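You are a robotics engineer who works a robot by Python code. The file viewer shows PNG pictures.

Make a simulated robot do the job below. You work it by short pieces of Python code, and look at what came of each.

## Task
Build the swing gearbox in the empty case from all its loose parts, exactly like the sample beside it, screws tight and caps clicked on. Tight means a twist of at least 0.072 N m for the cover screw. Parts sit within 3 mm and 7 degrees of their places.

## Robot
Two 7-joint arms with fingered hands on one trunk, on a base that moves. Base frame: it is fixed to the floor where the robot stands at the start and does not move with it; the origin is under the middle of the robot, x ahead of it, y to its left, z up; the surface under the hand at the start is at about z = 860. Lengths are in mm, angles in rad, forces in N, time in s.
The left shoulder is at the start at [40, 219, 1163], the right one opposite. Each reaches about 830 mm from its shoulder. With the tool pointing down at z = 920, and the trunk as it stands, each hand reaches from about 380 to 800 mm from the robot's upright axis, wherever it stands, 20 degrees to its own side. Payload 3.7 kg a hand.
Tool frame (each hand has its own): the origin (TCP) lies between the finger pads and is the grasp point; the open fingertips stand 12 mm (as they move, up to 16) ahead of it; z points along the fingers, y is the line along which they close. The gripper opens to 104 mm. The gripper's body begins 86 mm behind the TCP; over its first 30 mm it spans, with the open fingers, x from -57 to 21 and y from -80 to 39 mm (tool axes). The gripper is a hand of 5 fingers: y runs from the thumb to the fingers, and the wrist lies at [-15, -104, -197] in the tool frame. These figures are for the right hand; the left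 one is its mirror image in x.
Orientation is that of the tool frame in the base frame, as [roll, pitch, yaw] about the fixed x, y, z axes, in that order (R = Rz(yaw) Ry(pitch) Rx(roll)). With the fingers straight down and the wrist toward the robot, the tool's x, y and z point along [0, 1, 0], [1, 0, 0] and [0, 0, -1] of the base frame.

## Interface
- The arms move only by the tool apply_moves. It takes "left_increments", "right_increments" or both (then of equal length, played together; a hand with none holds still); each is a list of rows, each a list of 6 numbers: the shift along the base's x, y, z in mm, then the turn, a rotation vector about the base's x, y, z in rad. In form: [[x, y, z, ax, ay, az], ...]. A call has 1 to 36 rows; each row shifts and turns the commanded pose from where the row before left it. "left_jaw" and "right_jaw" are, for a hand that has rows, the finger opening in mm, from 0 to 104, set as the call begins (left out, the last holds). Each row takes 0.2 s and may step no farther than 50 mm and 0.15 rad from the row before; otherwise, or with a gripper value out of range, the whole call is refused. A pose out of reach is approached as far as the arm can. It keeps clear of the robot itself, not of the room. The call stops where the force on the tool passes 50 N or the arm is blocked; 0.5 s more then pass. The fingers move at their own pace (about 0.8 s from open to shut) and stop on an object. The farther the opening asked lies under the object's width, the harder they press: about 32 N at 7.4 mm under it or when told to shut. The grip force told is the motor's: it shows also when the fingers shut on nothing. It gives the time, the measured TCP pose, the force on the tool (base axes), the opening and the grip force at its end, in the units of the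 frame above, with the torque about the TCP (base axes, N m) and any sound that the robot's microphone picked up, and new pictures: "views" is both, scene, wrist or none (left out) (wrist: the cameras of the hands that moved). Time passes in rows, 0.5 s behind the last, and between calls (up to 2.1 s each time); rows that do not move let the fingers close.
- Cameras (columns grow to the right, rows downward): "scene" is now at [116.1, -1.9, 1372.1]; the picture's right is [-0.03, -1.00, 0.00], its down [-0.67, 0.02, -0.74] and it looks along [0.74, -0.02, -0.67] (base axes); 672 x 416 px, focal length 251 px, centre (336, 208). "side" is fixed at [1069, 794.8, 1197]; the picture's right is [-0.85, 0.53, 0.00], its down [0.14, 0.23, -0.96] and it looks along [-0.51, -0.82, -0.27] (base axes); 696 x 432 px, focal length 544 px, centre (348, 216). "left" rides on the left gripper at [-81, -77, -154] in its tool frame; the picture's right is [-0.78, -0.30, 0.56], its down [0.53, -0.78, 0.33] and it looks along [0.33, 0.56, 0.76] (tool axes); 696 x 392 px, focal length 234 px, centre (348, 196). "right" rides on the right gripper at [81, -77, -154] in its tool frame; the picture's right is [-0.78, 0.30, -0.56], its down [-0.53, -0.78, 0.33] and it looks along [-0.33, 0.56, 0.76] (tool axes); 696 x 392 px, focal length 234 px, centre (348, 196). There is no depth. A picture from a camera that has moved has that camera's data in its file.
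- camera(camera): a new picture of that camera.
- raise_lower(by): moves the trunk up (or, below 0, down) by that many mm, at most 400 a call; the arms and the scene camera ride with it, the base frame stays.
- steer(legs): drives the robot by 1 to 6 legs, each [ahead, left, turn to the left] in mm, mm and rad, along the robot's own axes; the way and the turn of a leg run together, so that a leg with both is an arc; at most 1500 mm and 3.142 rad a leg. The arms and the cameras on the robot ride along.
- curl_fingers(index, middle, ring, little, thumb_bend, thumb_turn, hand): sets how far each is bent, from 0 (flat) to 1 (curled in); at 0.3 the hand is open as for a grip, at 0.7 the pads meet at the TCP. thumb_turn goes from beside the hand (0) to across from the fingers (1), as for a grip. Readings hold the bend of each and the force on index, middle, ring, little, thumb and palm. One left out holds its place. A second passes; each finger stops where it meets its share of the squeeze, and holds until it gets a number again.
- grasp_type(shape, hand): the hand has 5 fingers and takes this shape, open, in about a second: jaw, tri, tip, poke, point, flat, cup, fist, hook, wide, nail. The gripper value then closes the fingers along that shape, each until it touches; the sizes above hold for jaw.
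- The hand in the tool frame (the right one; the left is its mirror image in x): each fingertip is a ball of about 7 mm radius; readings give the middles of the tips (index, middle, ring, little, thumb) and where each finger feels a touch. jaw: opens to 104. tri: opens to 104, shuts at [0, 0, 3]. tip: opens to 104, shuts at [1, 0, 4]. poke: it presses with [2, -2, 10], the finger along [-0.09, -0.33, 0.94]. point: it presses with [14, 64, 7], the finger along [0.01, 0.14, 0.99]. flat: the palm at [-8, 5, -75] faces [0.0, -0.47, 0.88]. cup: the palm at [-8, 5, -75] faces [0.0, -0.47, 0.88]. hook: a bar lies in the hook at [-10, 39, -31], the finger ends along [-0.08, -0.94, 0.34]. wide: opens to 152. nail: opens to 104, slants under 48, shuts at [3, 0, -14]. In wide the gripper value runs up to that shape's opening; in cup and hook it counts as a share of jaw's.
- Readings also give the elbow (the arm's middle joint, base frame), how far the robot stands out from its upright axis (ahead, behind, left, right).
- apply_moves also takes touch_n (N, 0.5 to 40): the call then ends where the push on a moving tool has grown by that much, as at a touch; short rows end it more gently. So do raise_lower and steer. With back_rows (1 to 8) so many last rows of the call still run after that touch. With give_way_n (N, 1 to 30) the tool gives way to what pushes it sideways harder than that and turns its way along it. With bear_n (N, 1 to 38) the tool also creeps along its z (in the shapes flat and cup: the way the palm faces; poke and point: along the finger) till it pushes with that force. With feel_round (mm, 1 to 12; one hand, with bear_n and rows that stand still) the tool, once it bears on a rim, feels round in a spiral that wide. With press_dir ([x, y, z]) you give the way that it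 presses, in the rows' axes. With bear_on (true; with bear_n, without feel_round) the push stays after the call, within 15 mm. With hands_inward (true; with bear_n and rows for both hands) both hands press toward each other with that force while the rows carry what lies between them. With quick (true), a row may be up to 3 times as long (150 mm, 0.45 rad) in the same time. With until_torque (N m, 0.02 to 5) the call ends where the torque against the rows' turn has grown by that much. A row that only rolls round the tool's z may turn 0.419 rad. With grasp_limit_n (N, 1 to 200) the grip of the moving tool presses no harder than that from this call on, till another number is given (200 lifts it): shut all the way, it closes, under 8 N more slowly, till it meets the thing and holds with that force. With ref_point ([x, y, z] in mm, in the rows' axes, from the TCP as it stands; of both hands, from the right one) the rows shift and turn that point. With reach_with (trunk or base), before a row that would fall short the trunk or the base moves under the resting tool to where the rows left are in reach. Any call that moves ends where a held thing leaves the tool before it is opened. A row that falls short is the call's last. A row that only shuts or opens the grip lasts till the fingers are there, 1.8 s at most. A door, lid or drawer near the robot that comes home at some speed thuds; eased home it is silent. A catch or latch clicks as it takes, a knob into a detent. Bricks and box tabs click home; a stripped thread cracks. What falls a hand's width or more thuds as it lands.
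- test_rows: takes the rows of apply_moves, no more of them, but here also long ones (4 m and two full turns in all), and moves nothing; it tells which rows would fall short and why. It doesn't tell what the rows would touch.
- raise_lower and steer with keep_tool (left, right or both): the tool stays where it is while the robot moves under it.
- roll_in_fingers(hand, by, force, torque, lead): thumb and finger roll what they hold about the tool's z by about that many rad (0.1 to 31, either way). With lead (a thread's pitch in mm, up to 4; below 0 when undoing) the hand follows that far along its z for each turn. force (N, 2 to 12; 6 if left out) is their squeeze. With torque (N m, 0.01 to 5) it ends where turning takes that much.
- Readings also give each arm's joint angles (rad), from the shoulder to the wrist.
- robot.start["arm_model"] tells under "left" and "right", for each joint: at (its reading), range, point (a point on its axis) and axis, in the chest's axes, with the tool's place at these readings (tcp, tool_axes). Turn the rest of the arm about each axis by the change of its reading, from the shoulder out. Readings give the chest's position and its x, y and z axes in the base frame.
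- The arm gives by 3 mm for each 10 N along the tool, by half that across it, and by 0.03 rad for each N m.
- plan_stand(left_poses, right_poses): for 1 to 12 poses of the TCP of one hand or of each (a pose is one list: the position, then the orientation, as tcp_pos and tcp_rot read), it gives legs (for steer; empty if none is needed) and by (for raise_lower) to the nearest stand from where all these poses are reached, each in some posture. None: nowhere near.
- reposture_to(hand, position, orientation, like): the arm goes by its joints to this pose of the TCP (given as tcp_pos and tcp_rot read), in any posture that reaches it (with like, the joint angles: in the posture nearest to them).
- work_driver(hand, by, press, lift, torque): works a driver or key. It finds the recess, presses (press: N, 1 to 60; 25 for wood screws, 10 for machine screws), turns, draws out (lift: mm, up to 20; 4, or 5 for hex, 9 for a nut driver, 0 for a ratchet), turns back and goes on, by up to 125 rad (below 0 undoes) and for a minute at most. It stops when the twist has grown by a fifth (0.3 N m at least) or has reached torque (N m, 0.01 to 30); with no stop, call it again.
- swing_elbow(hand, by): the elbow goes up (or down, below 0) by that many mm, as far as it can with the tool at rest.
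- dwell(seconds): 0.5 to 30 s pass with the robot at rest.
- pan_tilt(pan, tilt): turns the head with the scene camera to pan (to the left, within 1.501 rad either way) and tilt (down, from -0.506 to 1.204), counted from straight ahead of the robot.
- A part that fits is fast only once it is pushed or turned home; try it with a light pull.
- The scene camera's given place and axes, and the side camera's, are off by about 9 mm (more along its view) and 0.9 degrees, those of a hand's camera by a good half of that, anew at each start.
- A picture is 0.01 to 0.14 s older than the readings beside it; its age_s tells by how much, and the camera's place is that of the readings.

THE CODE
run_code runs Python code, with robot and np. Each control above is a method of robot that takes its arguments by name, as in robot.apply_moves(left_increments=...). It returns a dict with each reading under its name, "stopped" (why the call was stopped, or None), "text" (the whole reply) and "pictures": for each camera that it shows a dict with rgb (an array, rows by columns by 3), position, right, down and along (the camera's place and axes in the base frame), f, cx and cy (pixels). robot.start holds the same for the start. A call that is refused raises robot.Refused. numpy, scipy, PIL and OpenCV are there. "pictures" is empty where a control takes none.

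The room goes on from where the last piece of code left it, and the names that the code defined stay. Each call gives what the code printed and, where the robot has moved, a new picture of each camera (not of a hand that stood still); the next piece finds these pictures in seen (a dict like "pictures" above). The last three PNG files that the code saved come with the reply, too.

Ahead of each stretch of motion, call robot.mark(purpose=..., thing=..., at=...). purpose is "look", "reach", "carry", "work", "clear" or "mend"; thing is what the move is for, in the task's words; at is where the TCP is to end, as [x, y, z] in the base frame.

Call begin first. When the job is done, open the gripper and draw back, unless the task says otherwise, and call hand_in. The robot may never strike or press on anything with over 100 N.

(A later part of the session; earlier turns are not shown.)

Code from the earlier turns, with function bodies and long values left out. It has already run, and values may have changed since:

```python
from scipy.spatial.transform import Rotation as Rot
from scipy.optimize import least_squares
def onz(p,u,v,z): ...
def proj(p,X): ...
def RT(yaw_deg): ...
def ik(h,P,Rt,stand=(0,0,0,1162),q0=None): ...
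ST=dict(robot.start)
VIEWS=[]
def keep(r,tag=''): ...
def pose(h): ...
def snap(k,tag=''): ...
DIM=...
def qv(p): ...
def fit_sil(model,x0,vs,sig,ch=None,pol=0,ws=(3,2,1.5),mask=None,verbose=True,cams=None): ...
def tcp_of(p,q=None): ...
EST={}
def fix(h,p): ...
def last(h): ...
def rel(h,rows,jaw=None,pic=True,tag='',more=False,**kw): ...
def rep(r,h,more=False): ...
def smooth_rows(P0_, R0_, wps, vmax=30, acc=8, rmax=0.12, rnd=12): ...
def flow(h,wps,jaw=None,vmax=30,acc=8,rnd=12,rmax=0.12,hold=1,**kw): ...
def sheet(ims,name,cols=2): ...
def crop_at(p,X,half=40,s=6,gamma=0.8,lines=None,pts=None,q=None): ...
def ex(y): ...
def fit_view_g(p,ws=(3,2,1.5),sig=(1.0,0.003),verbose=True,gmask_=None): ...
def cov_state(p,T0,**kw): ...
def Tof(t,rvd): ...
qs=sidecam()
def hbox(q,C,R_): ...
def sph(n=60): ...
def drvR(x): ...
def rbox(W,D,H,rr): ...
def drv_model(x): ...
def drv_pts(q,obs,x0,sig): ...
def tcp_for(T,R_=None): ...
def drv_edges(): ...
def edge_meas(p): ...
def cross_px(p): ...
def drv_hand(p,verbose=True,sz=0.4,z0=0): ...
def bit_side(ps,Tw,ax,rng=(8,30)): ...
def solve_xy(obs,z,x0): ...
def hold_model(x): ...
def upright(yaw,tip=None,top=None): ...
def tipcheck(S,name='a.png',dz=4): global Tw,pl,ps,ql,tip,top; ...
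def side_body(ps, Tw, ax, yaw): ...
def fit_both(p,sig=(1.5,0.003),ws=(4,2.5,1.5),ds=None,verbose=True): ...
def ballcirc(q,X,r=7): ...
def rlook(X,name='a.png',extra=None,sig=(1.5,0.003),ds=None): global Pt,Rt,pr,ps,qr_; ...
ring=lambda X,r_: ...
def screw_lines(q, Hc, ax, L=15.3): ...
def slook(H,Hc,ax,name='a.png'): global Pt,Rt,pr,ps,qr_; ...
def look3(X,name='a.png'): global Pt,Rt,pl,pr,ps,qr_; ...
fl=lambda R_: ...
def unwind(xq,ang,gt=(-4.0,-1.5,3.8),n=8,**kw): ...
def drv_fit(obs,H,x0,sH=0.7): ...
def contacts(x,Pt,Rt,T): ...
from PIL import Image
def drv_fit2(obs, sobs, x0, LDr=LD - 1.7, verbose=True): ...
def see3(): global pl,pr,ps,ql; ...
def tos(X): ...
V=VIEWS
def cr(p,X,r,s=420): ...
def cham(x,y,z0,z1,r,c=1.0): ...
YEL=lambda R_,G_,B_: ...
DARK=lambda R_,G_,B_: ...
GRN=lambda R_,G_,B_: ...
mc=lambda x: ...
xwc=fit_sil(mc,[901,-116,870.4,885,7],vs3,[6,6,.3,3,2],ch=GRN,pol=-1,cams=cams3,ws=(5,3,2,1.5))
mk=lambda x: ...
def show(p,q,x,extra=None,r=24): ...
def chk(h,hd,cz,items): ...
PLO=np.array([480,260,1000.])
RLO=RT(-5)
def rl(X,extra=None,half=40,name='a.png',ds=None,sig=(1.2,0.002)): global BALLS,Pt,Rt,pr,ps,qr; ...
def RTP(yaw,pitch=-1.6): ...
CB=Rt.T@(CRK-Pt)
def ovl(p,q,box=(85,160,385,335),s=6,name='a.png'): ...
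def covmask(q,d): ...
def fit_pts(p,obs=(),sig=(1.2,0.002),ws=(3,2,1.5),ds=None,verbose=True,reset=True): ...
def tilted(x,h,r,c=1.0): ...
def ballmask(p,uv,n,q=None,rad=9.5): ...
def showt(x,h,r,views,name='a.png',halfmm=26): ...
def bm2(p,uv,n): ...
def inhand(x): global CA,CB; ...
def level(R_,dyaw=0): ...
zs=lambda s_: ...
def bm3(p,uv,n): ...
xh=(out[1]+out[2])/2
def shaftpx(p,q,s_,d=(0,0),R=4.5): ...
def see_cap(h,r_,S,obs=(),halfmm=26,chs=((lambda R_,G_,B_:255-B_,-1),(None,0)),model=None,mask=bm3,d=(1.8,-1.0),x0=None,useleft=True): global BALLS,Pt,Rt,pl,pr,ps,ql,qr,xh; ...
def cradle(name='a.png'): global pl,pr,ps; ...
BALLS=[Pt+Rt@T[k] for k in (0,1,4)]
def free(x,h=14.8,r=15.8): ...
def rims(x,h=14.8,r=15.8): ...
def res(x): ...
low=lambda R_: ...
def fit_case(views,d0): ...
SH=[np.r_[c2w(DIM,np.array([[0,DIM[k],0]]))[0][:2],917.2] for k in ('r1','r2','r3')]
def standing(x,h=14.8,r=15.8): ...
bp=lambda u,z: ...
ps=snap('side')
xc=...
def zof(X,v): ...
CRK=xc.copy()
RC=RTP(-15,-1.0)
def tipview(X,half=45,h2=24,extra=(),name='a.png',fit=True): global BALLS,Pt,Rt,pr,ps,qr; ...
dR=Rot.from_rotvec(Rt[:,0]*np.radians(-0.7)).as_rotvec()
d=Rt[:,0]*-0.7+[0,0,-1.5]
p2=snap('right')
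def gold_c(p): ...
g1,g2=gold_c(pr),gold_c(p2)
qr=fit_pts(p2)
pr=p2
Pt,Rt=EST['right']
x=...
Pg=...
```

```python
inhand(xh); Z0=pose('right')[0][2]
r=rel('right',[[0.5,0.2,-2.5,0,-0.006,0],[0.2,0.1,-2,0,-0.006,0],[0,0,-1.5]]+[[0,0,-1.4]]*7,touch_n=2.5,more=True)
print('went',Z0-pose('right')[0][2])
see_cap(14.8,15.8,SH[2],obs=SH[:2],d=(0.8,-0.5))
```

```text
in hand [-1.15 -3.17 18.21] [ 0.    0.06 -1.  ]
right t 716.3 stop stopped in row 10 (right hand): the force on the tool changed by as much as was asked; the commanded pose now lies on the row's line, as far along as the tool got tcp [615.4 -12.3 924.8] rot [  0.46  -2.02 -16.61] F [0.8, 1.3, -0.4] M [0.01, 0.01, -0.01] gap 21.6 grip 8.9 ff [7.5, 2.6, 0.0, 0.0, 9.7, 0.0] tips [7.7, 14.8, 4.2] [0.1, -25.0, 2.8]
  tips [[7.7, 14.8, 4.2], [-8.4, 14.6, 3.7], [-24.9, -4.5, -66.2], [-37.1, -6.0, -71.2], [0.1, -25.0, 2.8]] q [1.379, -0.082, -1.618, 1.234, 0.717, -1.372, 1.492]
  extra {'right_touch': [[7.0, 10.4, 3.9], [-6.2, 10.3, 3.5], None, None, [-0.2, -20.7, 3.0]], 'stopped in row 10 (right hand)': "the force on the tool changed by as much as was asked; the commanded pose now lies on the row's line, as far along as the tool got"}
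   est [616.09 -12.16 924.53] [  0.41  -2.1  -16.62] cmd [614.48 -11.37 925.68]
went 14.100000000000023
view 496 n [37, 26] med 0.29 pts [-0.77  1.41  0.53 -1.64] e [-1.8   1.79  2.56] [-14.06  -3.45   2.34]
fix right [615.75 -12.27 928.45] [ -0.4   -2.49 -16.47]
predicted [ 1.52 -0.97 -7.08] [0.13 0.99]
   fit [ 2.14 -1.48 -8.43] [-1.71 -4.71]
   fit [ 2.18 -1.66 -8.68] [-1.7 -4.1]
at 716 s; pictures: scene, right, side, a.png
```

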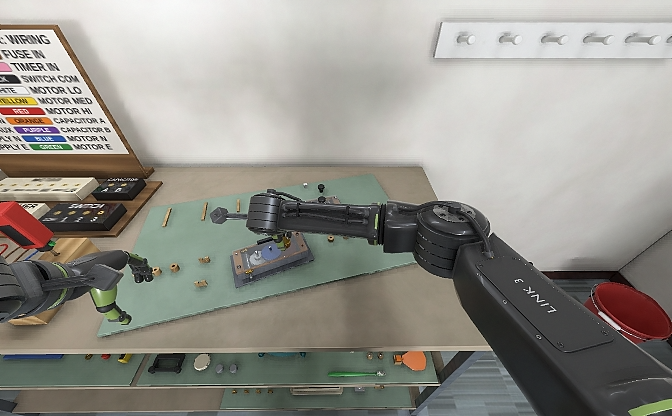

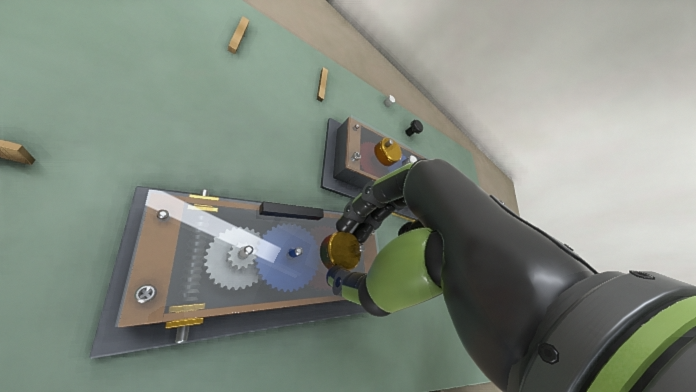

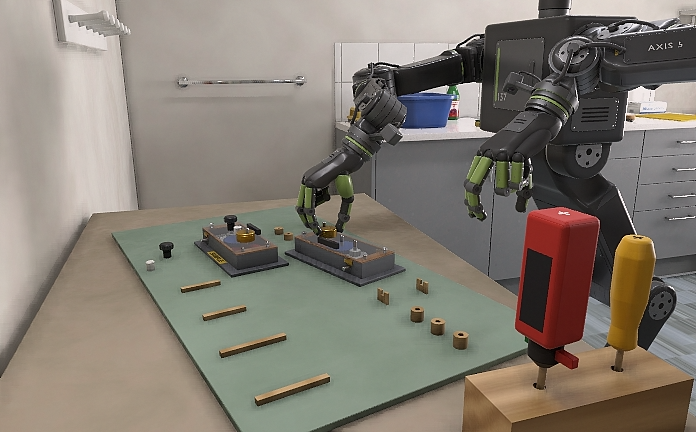

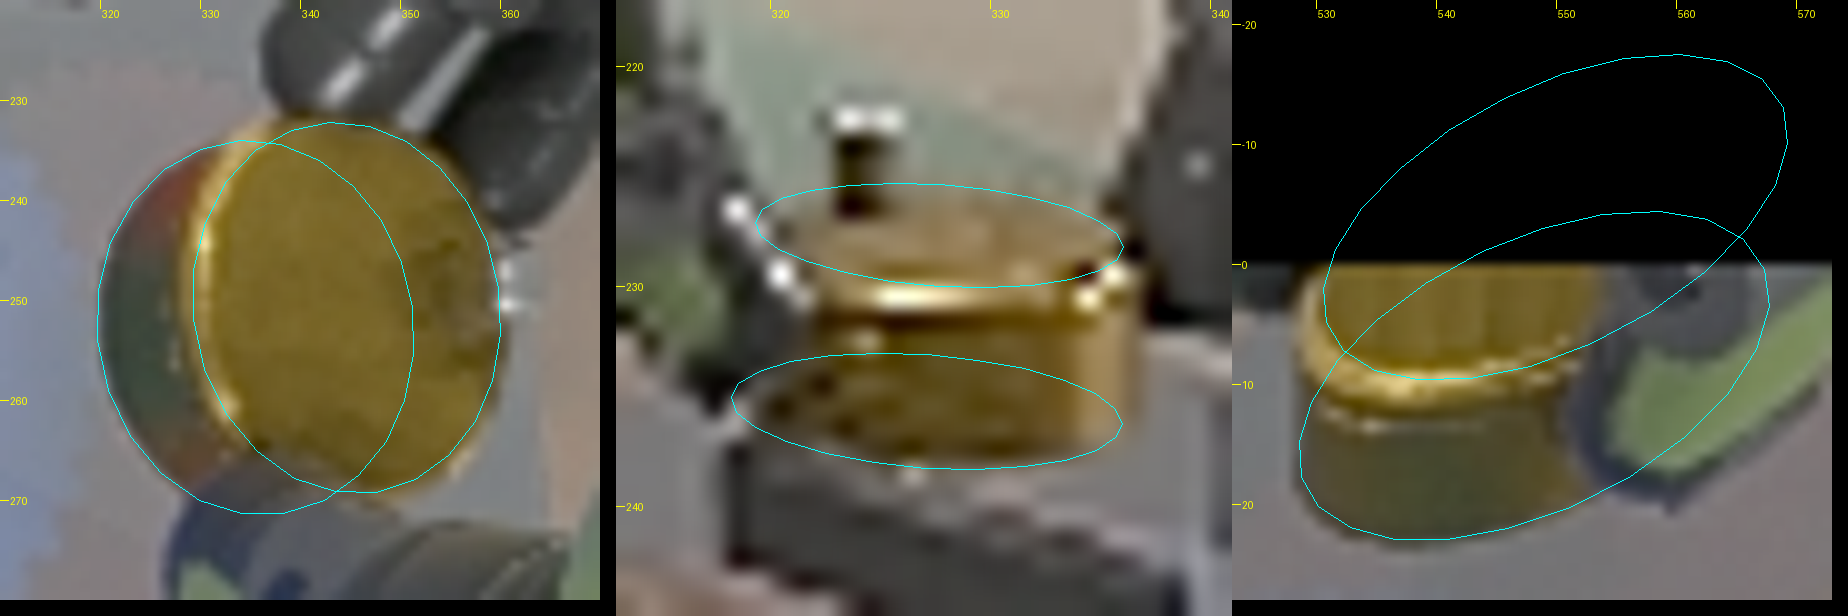

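```python
EST['right']=pose('right'); P0,R0=EST['right']
PM=np.array([700,-95,995.]); RM=RT(0)
wps=[(P0+[0,0,45],None),(PM,RM)]
rows=smooth_rows(P0,R0,wps,28,7,0.1,18)
t=robot.test_rows(right_increments=rows); print(len(rows),t['text'][:120])
robot.mark(purpose='clear',thing='crank disc',at=[float(v) for v in PM])
r=rel('right',[[0]*6]*2+rows+[[0]*6],jaw=40,more=True)
pr=last('right'); ps=snap('side'); pl=snap('left'); ql=fit_pts(pl); qr=fit_pts(pr)
L=[ring(np.r_[SH[2][:2],908.1],15.8),ring(np.r_[SH[2][:2],922.9],14.9)]
sheet([crop_at(p,SH[2],h_,300//h_,q=q,gamma=0.7,lines=[proj(q,l) for l in L]) for p,q,h_ in ((pr,qr,40),(ps,qs,18),(pl,ql,28))],'a.png',3)
```

```text
9 every row is in reach
right fingertips at the last pose, as now bent (base frame): [[716.0, -87.0, 990.0], [716.0, -104.
right t 719.5 stop None tcp [701.9 -93.8 994. ] rot [-0.17 -0.21  0.01] F [-0.7, 0.0, 0.3] M [-0.01, 0.03, 0.0] gap 39.8 grip 0.0 ff [0.1, 0.1, 0.0, 0.0, 0.1, 0.0] tips [9.0, 27.4, 4.1] [-0.7, -29.3, 2.8]
  tips [[9.0, 27.4, 4.1], [-8.1, 27.1, 3.7], [-24.9, -6.7, -56.2], [-35.7, -7.8, -62.0], [-0.7, -29.3, 2.8]] q [1.485, 0.009, -1.464, 0.925, 0.998, -1.11, 0.775]
   est [700.62 -94.67 994.41] [-0.12 -0.13 -0.01] cmd [700. -95. 995.]
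view 501 n [58, 21] med 0.23 pts [] e [ 0.17 -0.27  0.59] [ 0.88 -0.43 -1.34]
view 499 n [50, 36] med 0.23 pts [] e [-0.4  -1.21  0.53] [-0.86  0.26 -0.09]
at 720 s; pictures: scene, right, side, a.png
```

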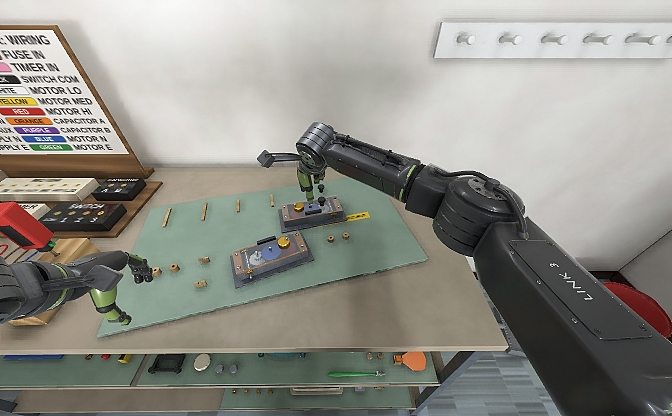

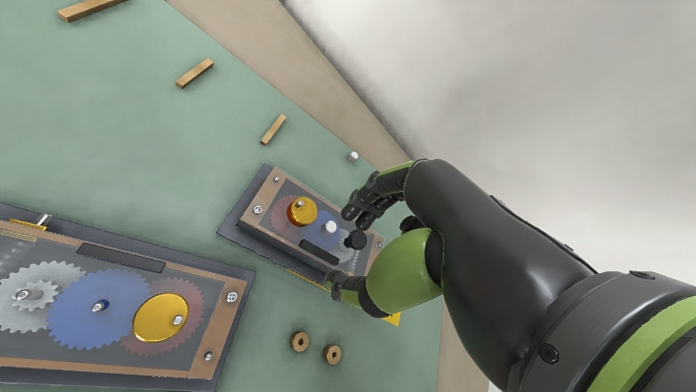

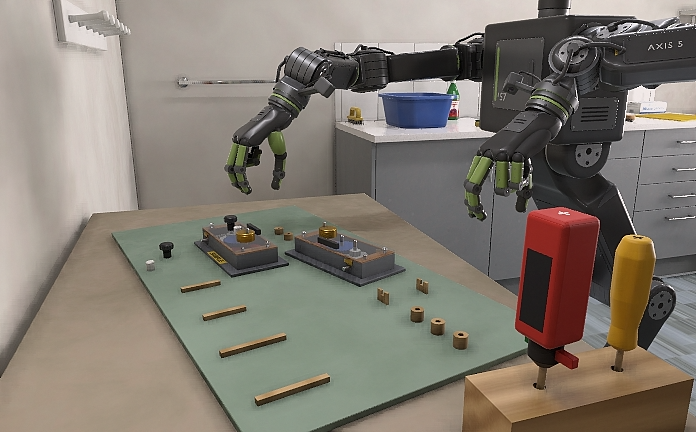

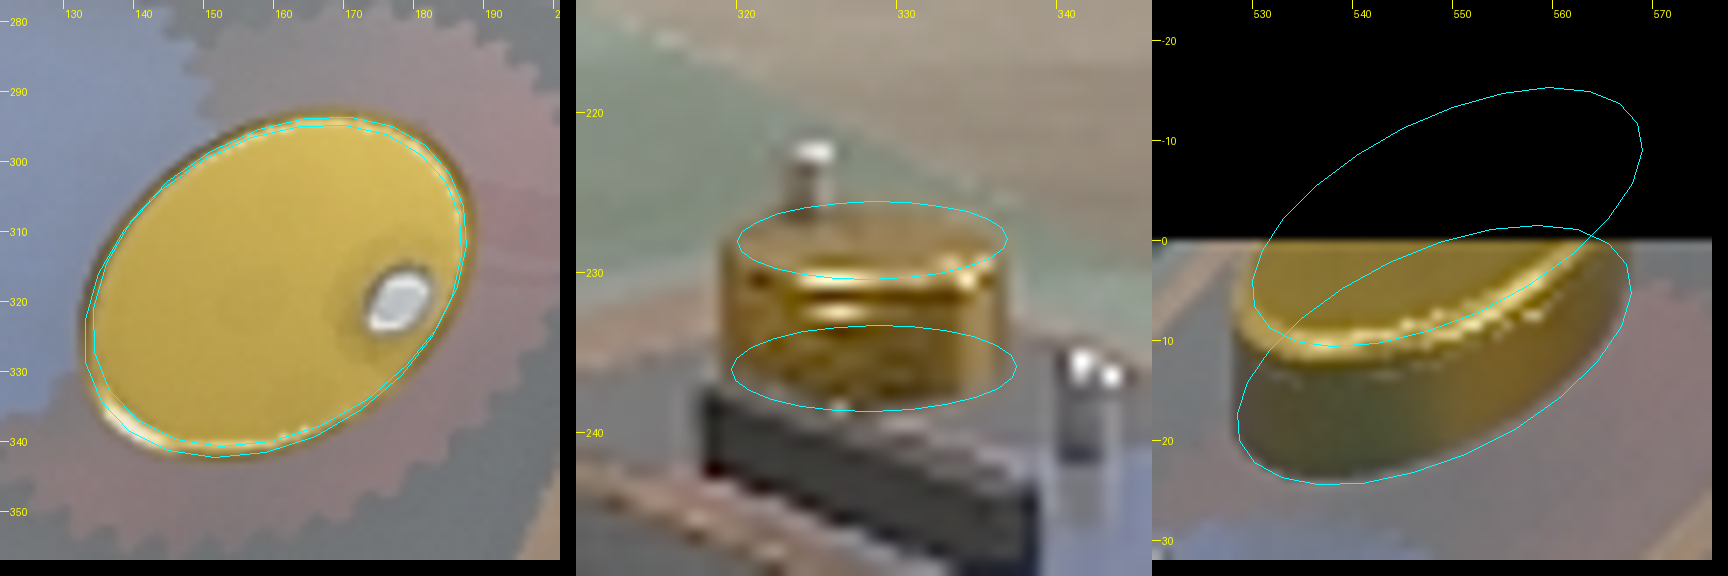

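```python
c_=onz(qr,160.5,317.5,923.4); p_=onz(qr,177.8,320.0,931.3); d=p_-c_; print(c_-SH[2],d,np.degrees(np.arctan2(d[1],d[0])),'target',np.degrees(DIM['th'])-90)
qR=ST['right_joint angles']; qL=ST['left_joint angles']
for hd in (35,38,42):
    for cz in (1210,1170):
        o=[ik('right',P_,RTP(y,-1.5),stand=(50.6,-0.7,hd,cz),q0=qR) for P_,y in (([897,-116,884],0),([858,-165,893],0),([606,25,925],9),([600,59,935],9),([611,-12,935],9))]
        l=ik('left',PLO,RLO,stand=(50.6,-0.7,hd,cz),q0=qL)
        print(hd,cz,[(round(e,1),round(q[3],2)) for e,q in o],'left',round(l[0],1),l[1].round(2))
print(ST['stands out'] if 'stands out' in ST else '',ST.get('robot x, y, heading'))
```

```text
[-0.03  0.61  6.2 ] [  2.36 -10.26   7.9 ] -77.03833092839798 target -80.76860787253135
35 1210 [(np.float64(0.0), np.float64(0.59)), (np.float64(0.0), np.float64(1.0)), (np.float64(0.0), np.float64(2.09)), (np.float64(0.0), np.float64(2.05)), (np.float64(0.0), np.float64(2.14))] left 0.0 [ 1.36  0.38 -1.35  1.71  1.03 -1.2   0.64]
35 1170 [(np.float64(0.0), np.float64(0.69)), (np.float64(0.0), np.float64(1.05)), (np.float64(0.0), np.float64(2.12)), (np.float64(0.0), np.float64(2.08)), (np.float64(0.0), np.float64(2.17))] left 0.0 [ 1.43  0.38 -1.32  1.71  1.1  -1.26  0.63]
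38 1210 [(np.float64(0.0), np.float64(0.69)), (np.float64(0.0), np.float64(1.05)), (np.float64(0.0), np.float64(2.13)), (np.float64(0.0), np.float64(2.09)), (np.float64(0.0), np.float64(2.18))] left 0.0 [ 1.37  0.32 -1.36  1.66  1.04 -1.19  0.6 ]
38 1170 [(np.float64(0.0), np.float64(0.78)), (np.float64(0.0), np.float64(1.11)), (np.float64(0.0), np.float64(2.16)), (np.float64(0.0), np.float64(2.12)), (np.float64(0.0), np.float64(2.21))] left 0.0 [ 1.44  0.31 -1.32  1.66  1.11 -1.24  0.59]
42 1210 [(np.float64(0.0), np.float64(0.8)), (np.float64(0.0), np.float64(1.12)), (np.float64(0.0), np.float64(2.18)), (np.float64(0.0), np.float64(2.15)), (np.float64(0.0), np.float64(2.23))] left 0.0 [ 1.37  0.22 -1.37  1.59  1.06 -1.17  0.55]
42 1170 [(np.float64(0.0), np.float64(0.88)), (np.float64(0.0), np.float64(1.17)), (np.float64(0.0), np.float64(2.22)), (np.float64(0.0), np.float64(2.18)), (np.float64(0.0), np.float64(2.26))] left 0.0 [ 1.44  0.22 -1.33  1.59  1.12 -1.23  0.55]
[718.0, 307.0, 607.0, 272.0] [50.6, -0.7, -0.234]
at 720 s; pictures: none, as the robot has not moved
```

```python
print([(v['id'],v['position'].round(0).tolist(),round(np.degrees(np.arctan2(v['along'][1],v['along'][0])))) for v in VIEWS if v['cam']=='scene'])
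p=VIEWS[477]; q=qv(p)
# outline of the base seen from the right hand camera
im=Image.fromarray(np.asarray(p['rgb'])[270:392,0:330]).resize((1320,488),Image.LANCZOS); im.save('a.png')
for z in (150,250):
    print(z,[ (lambda X:(round(np.hypot(X[0]-50.6,X[1]+0.7)),round(np.degrees(np.arctan2(X[1]+0.7,X[0]-50.6))+13.4)))(onz(q,u,v,z)) for u,v in ((25,385),(65,345),(110,318),(160,303),(205,302),(238,325),(260,360),(266,388))])
print(robot.plan_stand(right_poses=[[897,-116,884]+list(Rot.from_matrix(RT(0)).as_euler('xyz'))]) ['text'][:300])
```

```text
[(0, [116.0, -2.0, 1372.0], -2), (4, [170.0, -2.0, 1372.0], -2), (16, [168.0, -2.0, 1310.0], -2), (136, [168.0, -3.0, 1314.0], -2), (137, [156.0, 49.0, 1314.0], 26), (140, [156.0, 49.0, 1314.0], 26), (154, [150.0, -62.0, 1314.0], -32), (272, [150.0, -60.0, 1311.0], -32), (316, [164.0, -29.0, 1419.0], -15), (337, [166.0, -26.0, 1419.0], -15), (376, [166.0, -29.0, 1421.0], -15), (389, [165.0, -30.0, 1418.0], -15), (454, [162.0, -26.0, 1420.0], -15), (472, [165.0, -26.0, 1420.0], -15), (479, [164.0, -27.0, 1421.0], -15)]
150 [(270, 89), (273, 71), (270, 54), (264, 31), (267, 6), (255, -23), (270, -53), (287, -70)]
250 [(255, 83), (264, 67), (266, 50), (264, 30), (266, 8), (249, -18), (250, -46), (256, -63)]
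legs: [[0.0, 75.0, 0.0], [0.0, 0.0, 1.047]]
by: -100.0
at 720 s; pictures: scene, side, a.png
```

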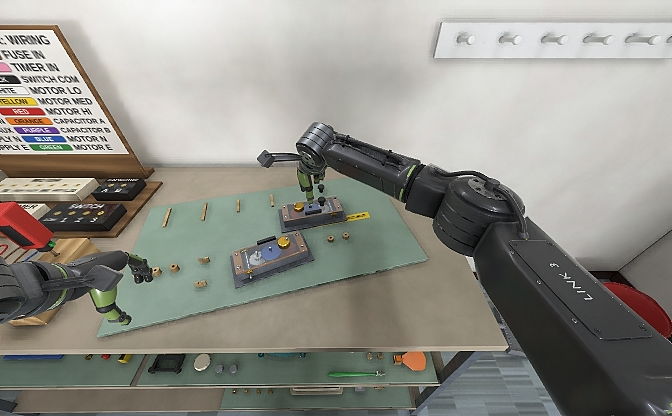

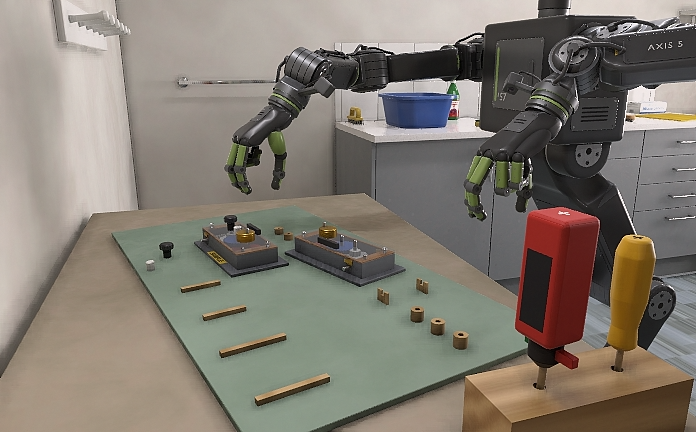

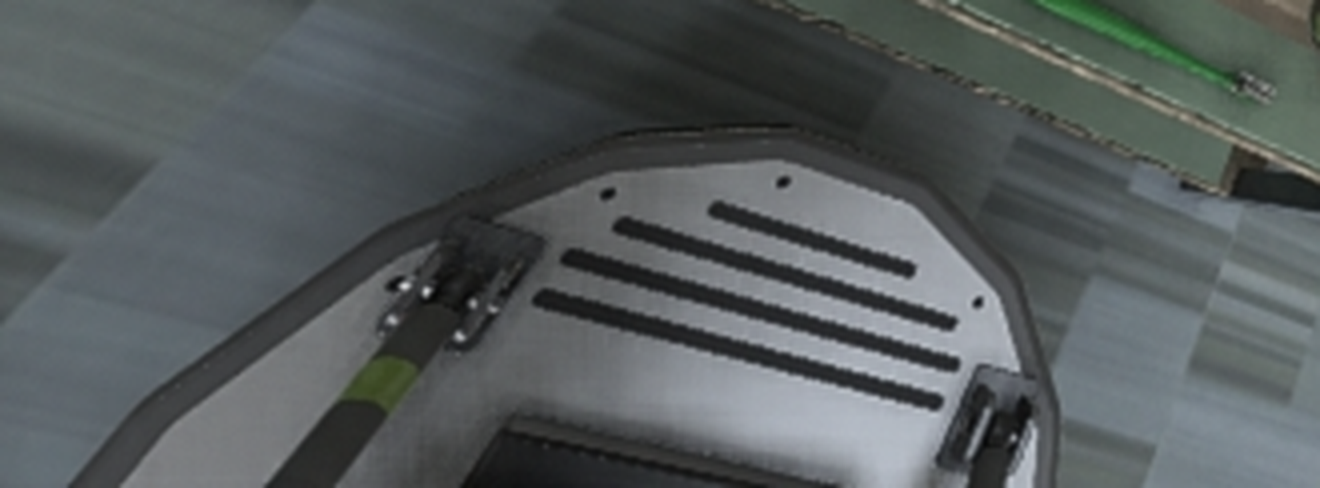

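```python
robot.mark(purpose='reach',thing='white cap',at=[898,-116,886])
r=robot.steer(legs=[[0,0,0.90]],keep_tool='both'); keep(r); rep(r,'right',True); rep(r,'left',True); print(ST['robot x, y, heading'],ST['chest position'])
EST['right']=pose('right'); EST['left']=pose('left')
pr=snap('right'); pl=snap('left'); ps=snap('side'); qr=fit_pts(pr,sig=(4,0.006),ws=(6,4,2,1.5)); ql=fit_pts(pl,sig=(4,0.006),ws=(6,4,2,1.5)); print(tcp_of(pr)[0],tcp_of(pl)[0])
```

```text
right t 727.1 stop None tcp [ 701.2 -100.3  993.2] rot [-0.23  0.09 -0.05] F [0.4, 0.0, -0.1] M [0.03, 0.02, 0.02] gap 39.8 grip 0.1 ff [0.0, 0.0, 0.1, 0.0, 0.0, 0.0] tips [9.0, 27.4, 4.1] [-0.7, -29.3, 2.8]
  tips [[9.0, 27.4, 4.1], [-8.1, 27.1, 3.7], [-24.9, -6.7, -56.2], [-35.7, -7.8, -62.0], [-0.7, -29.3, 2.8]] q [1.381, 1.487, -1.431, 1.948, 0.93, -1.276, 1.227]
left t 727.1 stop None tcp [482.4 257.3 999.9] rot [ 0.    0.02 -5.03] F [0.3, 0.4, 0.2] M [-0.01, 0.04, 0.02] gap 65.6 grip 0.1 ff [0.1, 0.0, 0.1, 0.0, 0.0, 0.0] tips [-9.3, 39.1, 4.5] [-0.4, -39.9, 3.3]
  tips [[-9.3, 39.1, 4.5], [9.1, 38.2, 4.6], [24.8, -7.3, -55.3], [36.2, -8.5, -61.8], [-0.4, -39.9, 3.3]] q [1.283, 0.3, -1.257, 1.693, 0.969, -1.271, 0.578]
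[52.4, 1.6, 0.663] [55.8, -0.5, 1211.5]
view 503 n [58, 37] med 0.22 pts [] e [-1.17  0.06  2.43] [-3.94  1.07 -3.8 ]
view 504 n [59, 22] med 0.18 pts [] e [-0.08  1.04  0.83] [-1.99  0.16 -7.1 ]
[ 698.54 -101.46  997.12] [ 482.24  256.26 1001.88]
at 727 s; pictures: scene, right, left, side
```

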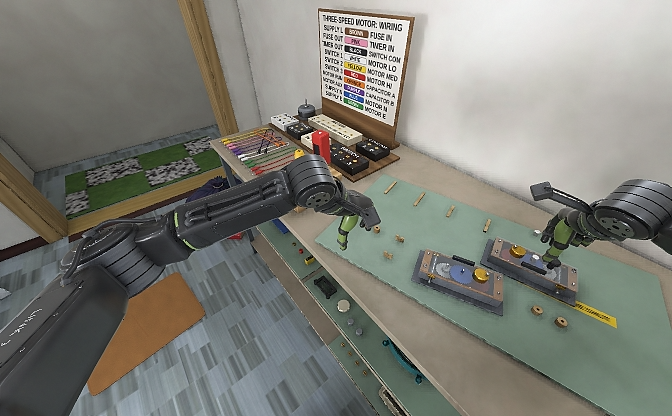

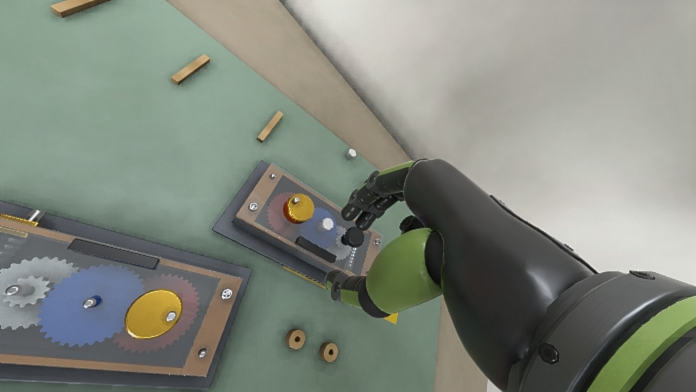

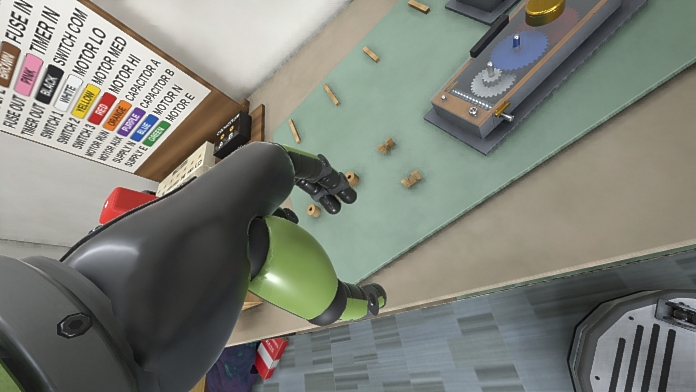

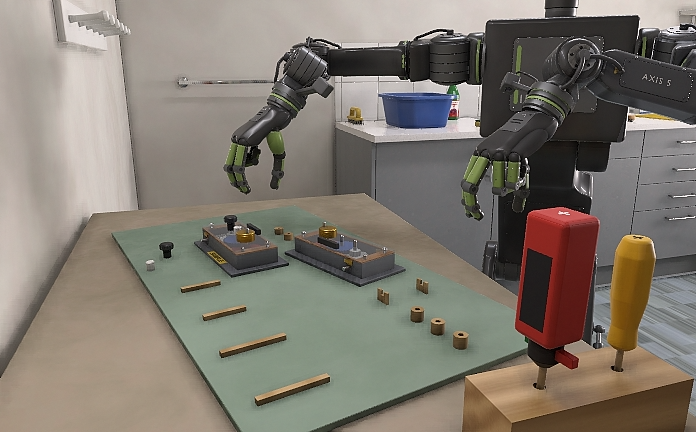

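```python
fix('right',pr)
for u,v in ((283,3),(350,80),(412,152)):
    X=onz(qr,u,v,861); print(X.round(0),round(float(np.dot([0.97,-0.243],X[:2]))))
vs3=[V[i] for i in (146,141,157,431,492,499)]+[pr,ps]; cams3=[qv(p) for p in vs3[:-1]]+[qs]
xwc=fit_sil(mc,xwc,vs3,[6,6,1,1,.5],ch=GRN,pol=-1,cams=cams3,ws=(3,2,1.5))
vs5=[V[i] for i in (112,265,266,321,499)]+[pr]; cams5=[qv(p) for p in vs5]
xsw=fit_sil(mc,[743.7,-107.6,908.1,922.9,6.7],vs5,[2,2,1.5,1.5,.7],ch=None,pol=0,cams=cams5,ws=(2,1.5))
sheet([show(p,q,xwc,r=14) for p,q in zip(vs3,cams3)]+[show(p,q,xsw,r=14) for p,q in zip(vs5,cams5)],'a.png',5)
```

```text
fix right [ 698.54 -101.46  997.12] [-0.44  0.04 -0.25]
[1123.  124.  861.] 1059
[1084.  -57.  861.] 1066
[1040. -257.  861.] 1071
[ 897.66 -115.64  869.34  884.11    6.93] n 305 med px 0.39
[ 743.04 -107.6   908.16  922.92    6.87] n 260 med px 0.18
at 727 s; pictures: a.png
```

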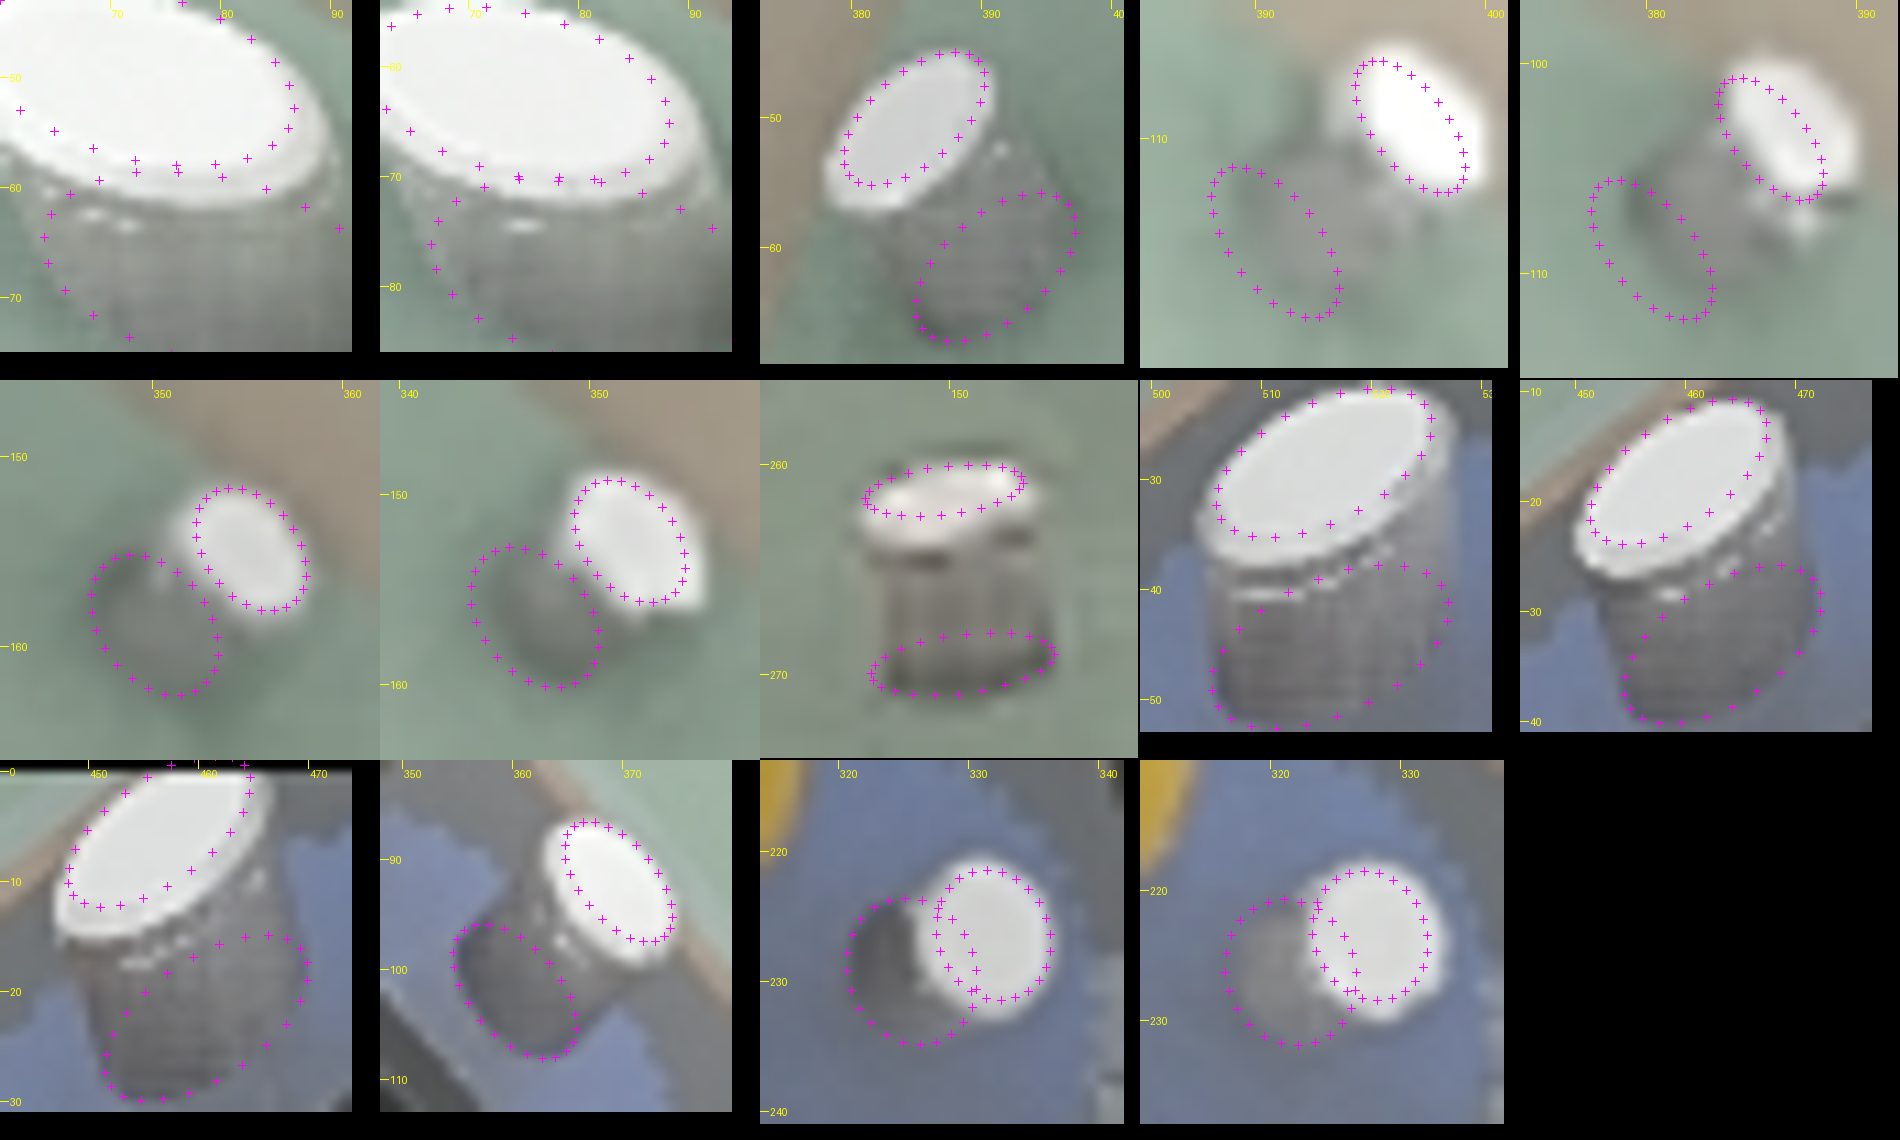

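```python
WCP=np.r_[xwc[:2],869.3]; RC=RTP(2,-1.8); GC=np.array([0,1.0,3.6])
Pg=WCP+[0,0,12]-RC@GC; print(Pg)
P0,R0=EST['right']
wps=[(np.array([830,-111,975.]),RC),(Pg+[0,0,38],RC),(Pg+[0,0,17],RC)]
rows=smooth_rows(P0,R0,wps,30,7,0.1,20)
t=robot.test_rows(right_increments=rows+[[0,0,-18,0,0,0]]); print(len(rows),t['text'][:200])
if 'every row is in reach' in t['text']:
    robot.mark(purpose='reach',thing='white cap',at=[float(v) for v in Pg])
    r=flow('right',wps,jaw=19,vmax=30,acc=7,rnd=20,grasp_limit_n=4.5,more=True)
    tipview(WCP+[0,0,18],half=40,h2=22,extra=[ring(WCP,6.9),ring(WCP+[0,0,14.8],6.3)],fit=False)
```

```text
[ 896.54 -115.67  884.87]
12 every row is in reach
right fingertips at the last pose, as now bent (base frame): [[924.0, -103.0, 878.0], [925.0, -121.0, 878.0], [889.0, -138.0, 937.0], [889.0, -149.0, 943.0], [869.0, -114.0, 877.
rows 13
right t 730.7 stop None tcp [ 896.7 -111.5  899.2] rot [ 0.32 -1.69  2.24] F [0.1, 0.6, 0.8] M [0.01, 0.02, 0.01] gap 19.7 grip 0.0 ff [0.0, 0.0, 0.0, 0.0, 0.0, 0.1] tips [9.4, 17.5, 4.2] [0.2, -17.2, 2.6]
  tips [[9.4, 17.5, 4.2], [-8.7, 17.2, 3.8], [-24.9, -6.7, -56.2], [-35.7, -7.8, -62.0], [0.2, -17.2, 2.6]] q [1.237, 0.993, -1.381, 0.796, 1.143, -0.775, 0.595]
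   est [ 896.79 -111.5   899.34] [ 0.31 -1.7   2.21] cmd [ 896.54 -115.67  901.87]
cam tcp [ 896.87 -111.5   899.47] balls rel [array([16.5, 14.2,  8.5]), array([16.8, -3.9,  8.8]), array([-17.9,   3.7,   9.1])]
at 731 s; pictures: scene, right, side, a.png
```

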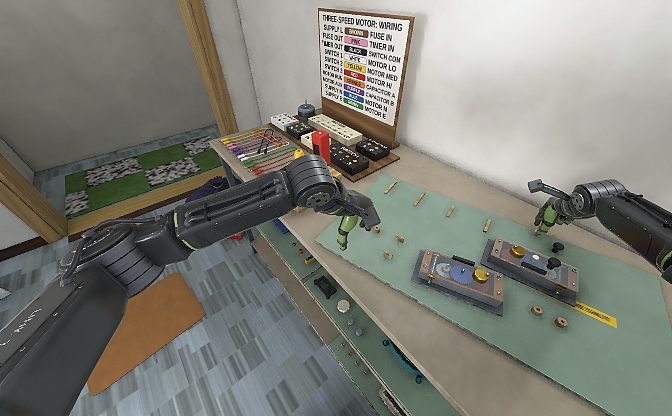

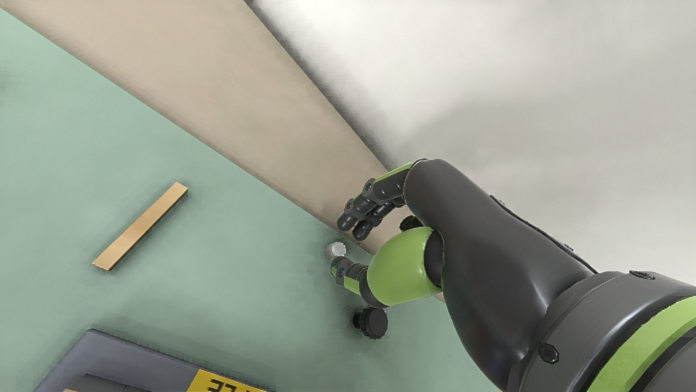

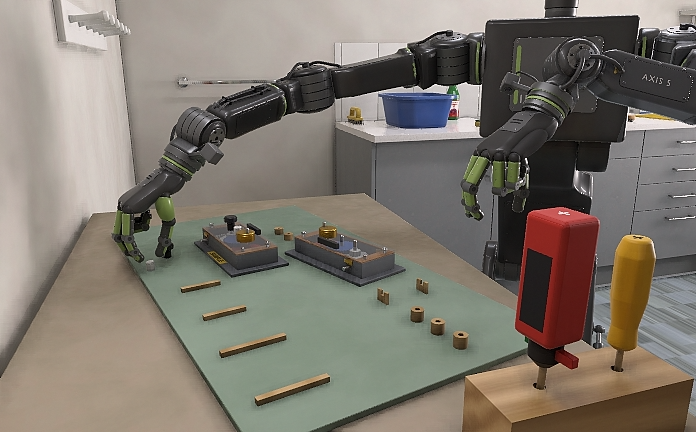

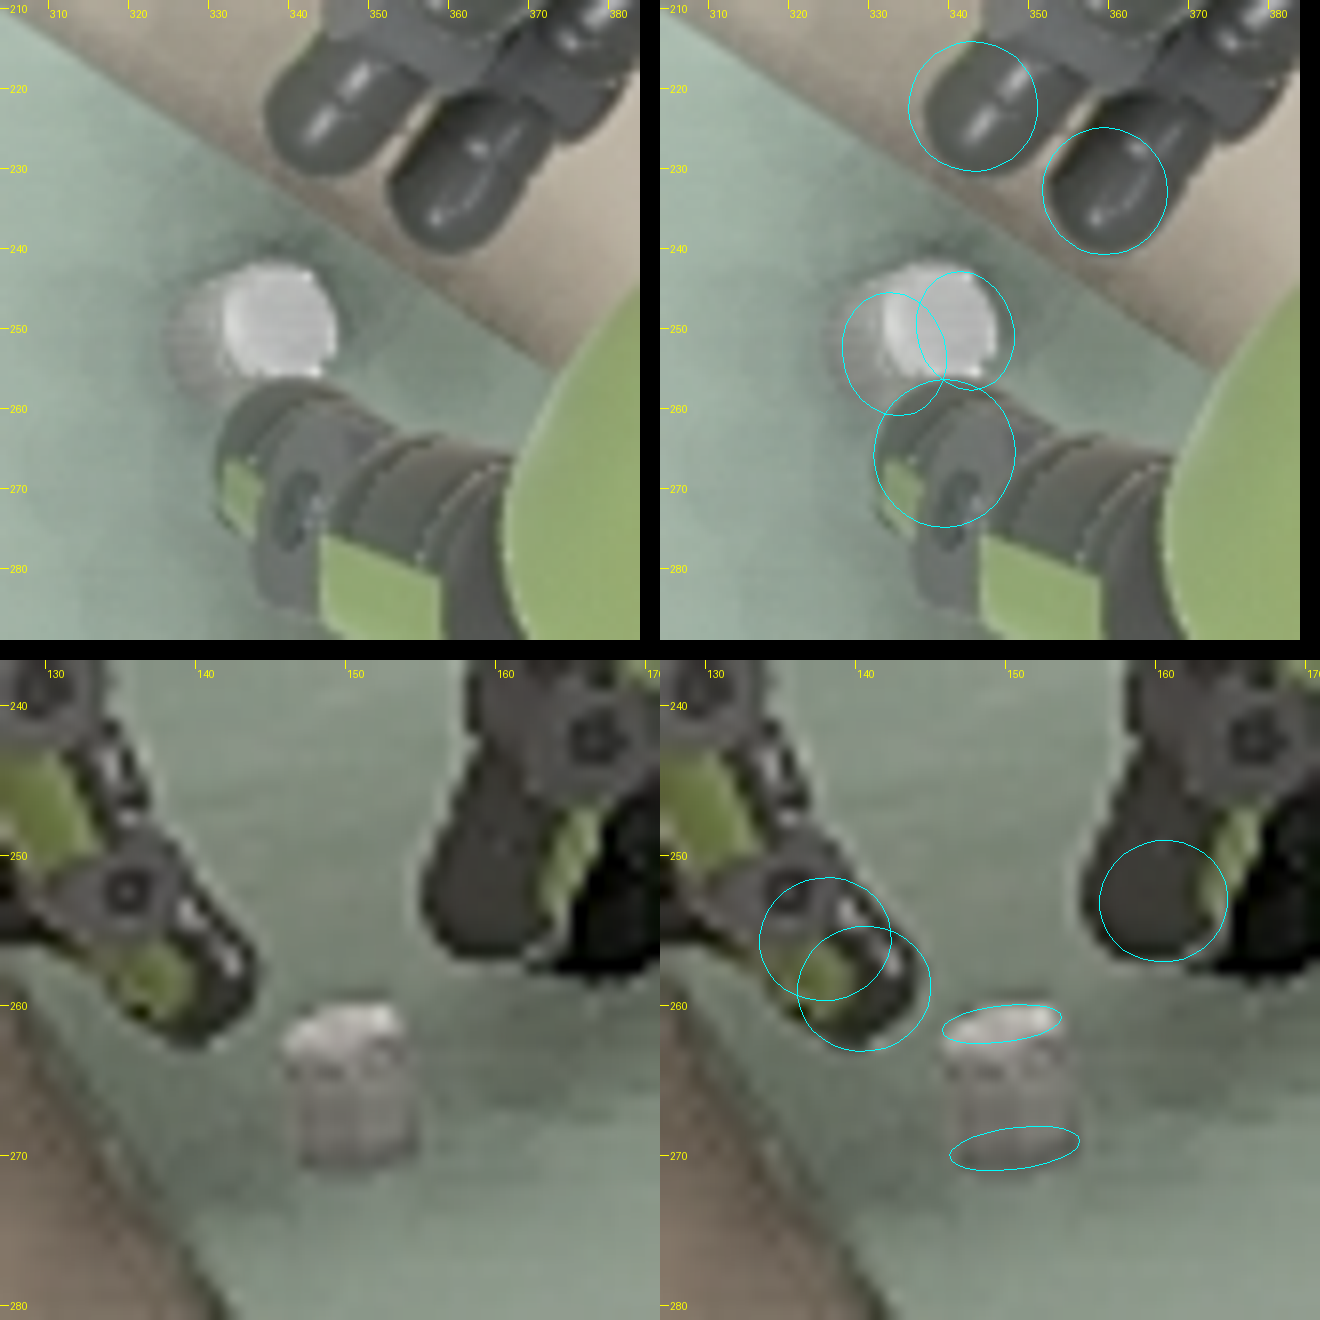

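```python
def hand_offset(Xtop,uv_r,duv_side,prior=3.0):
    # true hand = nominal + d ; Xtop seen at uv_r in the right picture; hand seen shifted by duv_side in the side picture (relative to the thing)
    def res(d):
        q=dict(qr); q['position']=qr['position']+d
        return np.r_[(proj(q,Xtop)[0]-uv_r)/0.3,(proj(qs,Pt+d)[0]-proj(qs,Pt)[0]-duv_side)/0.35,d/prior]
    o=least_squares(res,np.zeros(3)); print('offset',o.x,o.fun.round(1)); return o.x
d=hand_offset(WCP+[0,0,14.8],np.array([338.8,249.3]),np.array([-0.9,-0.5]))
EST['right']=(Pt+d,Rt); print('to go',Pg-(Pt+d),'cap top in tool',Rt.T@(WCP+[0,0,14.8]-Pt-d))
```

```text
offset [ 0.82 -3.26  0.21] [ 0.2 -0.  -0.2 -0.2  0.3 -1.1  0.1]
to go [ -1.15  -0.92 -14.82] cap top in tool [-0.95 -0.53 15.57]
at 731 s; pictures: none, as the robot has not moved
```

```python
r=rel('right',[[-0.4,-0.6,-3.5],[-0.2,-0.3,-5],[0,0,-3.5],[0,0,-1.5],[0,0,0]],more=True)
tipview(WCP+[0,0,12],half=32,h2=20,extra=[ring(WCP,6.9),ring(WCP+[0,0,14.8],6.3)],fit=False)
```

```text
right t 732.1 stop None tcp [ 896.3 -113.4  886.3] rot [ 0.32 -1.69  2.24] F [0.4, 0.9, 0.2] M [0.01, 0.01, 0.01] gap 19.7 grip 0.0 ff [0.1, 0.1, 0.0, 0.0, 0.0, 0.0] tips [9.4, 17.5, 4.2] [0.2, -17.2, 2.6]
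  tips [[9.4, 17.5, 4.2], [-8.7, 17.2, 3.8], [-24.9, -6.7, -56.2], [-35.7, -7.8, -62.0], [0.2, -17.2, 2.6]] q [1.234, 0.986, -1.431, 0.775, 1.176, -0.733, 0.6]
   est [ 896.83 -114.51  886.3 ] [ 0.32 -1.68  2.23] cmd [ 897.09 -115.66  886.18]
cam tcp [ 897.01 -114.09  886.45] balls rel [array([16.6, 11.7,  1.5]), array([17. , -6.4,  1.8]), array([-17.8,   1.1,   2.1])]
at 732 s; pictures: scene, right, side, a.png
```

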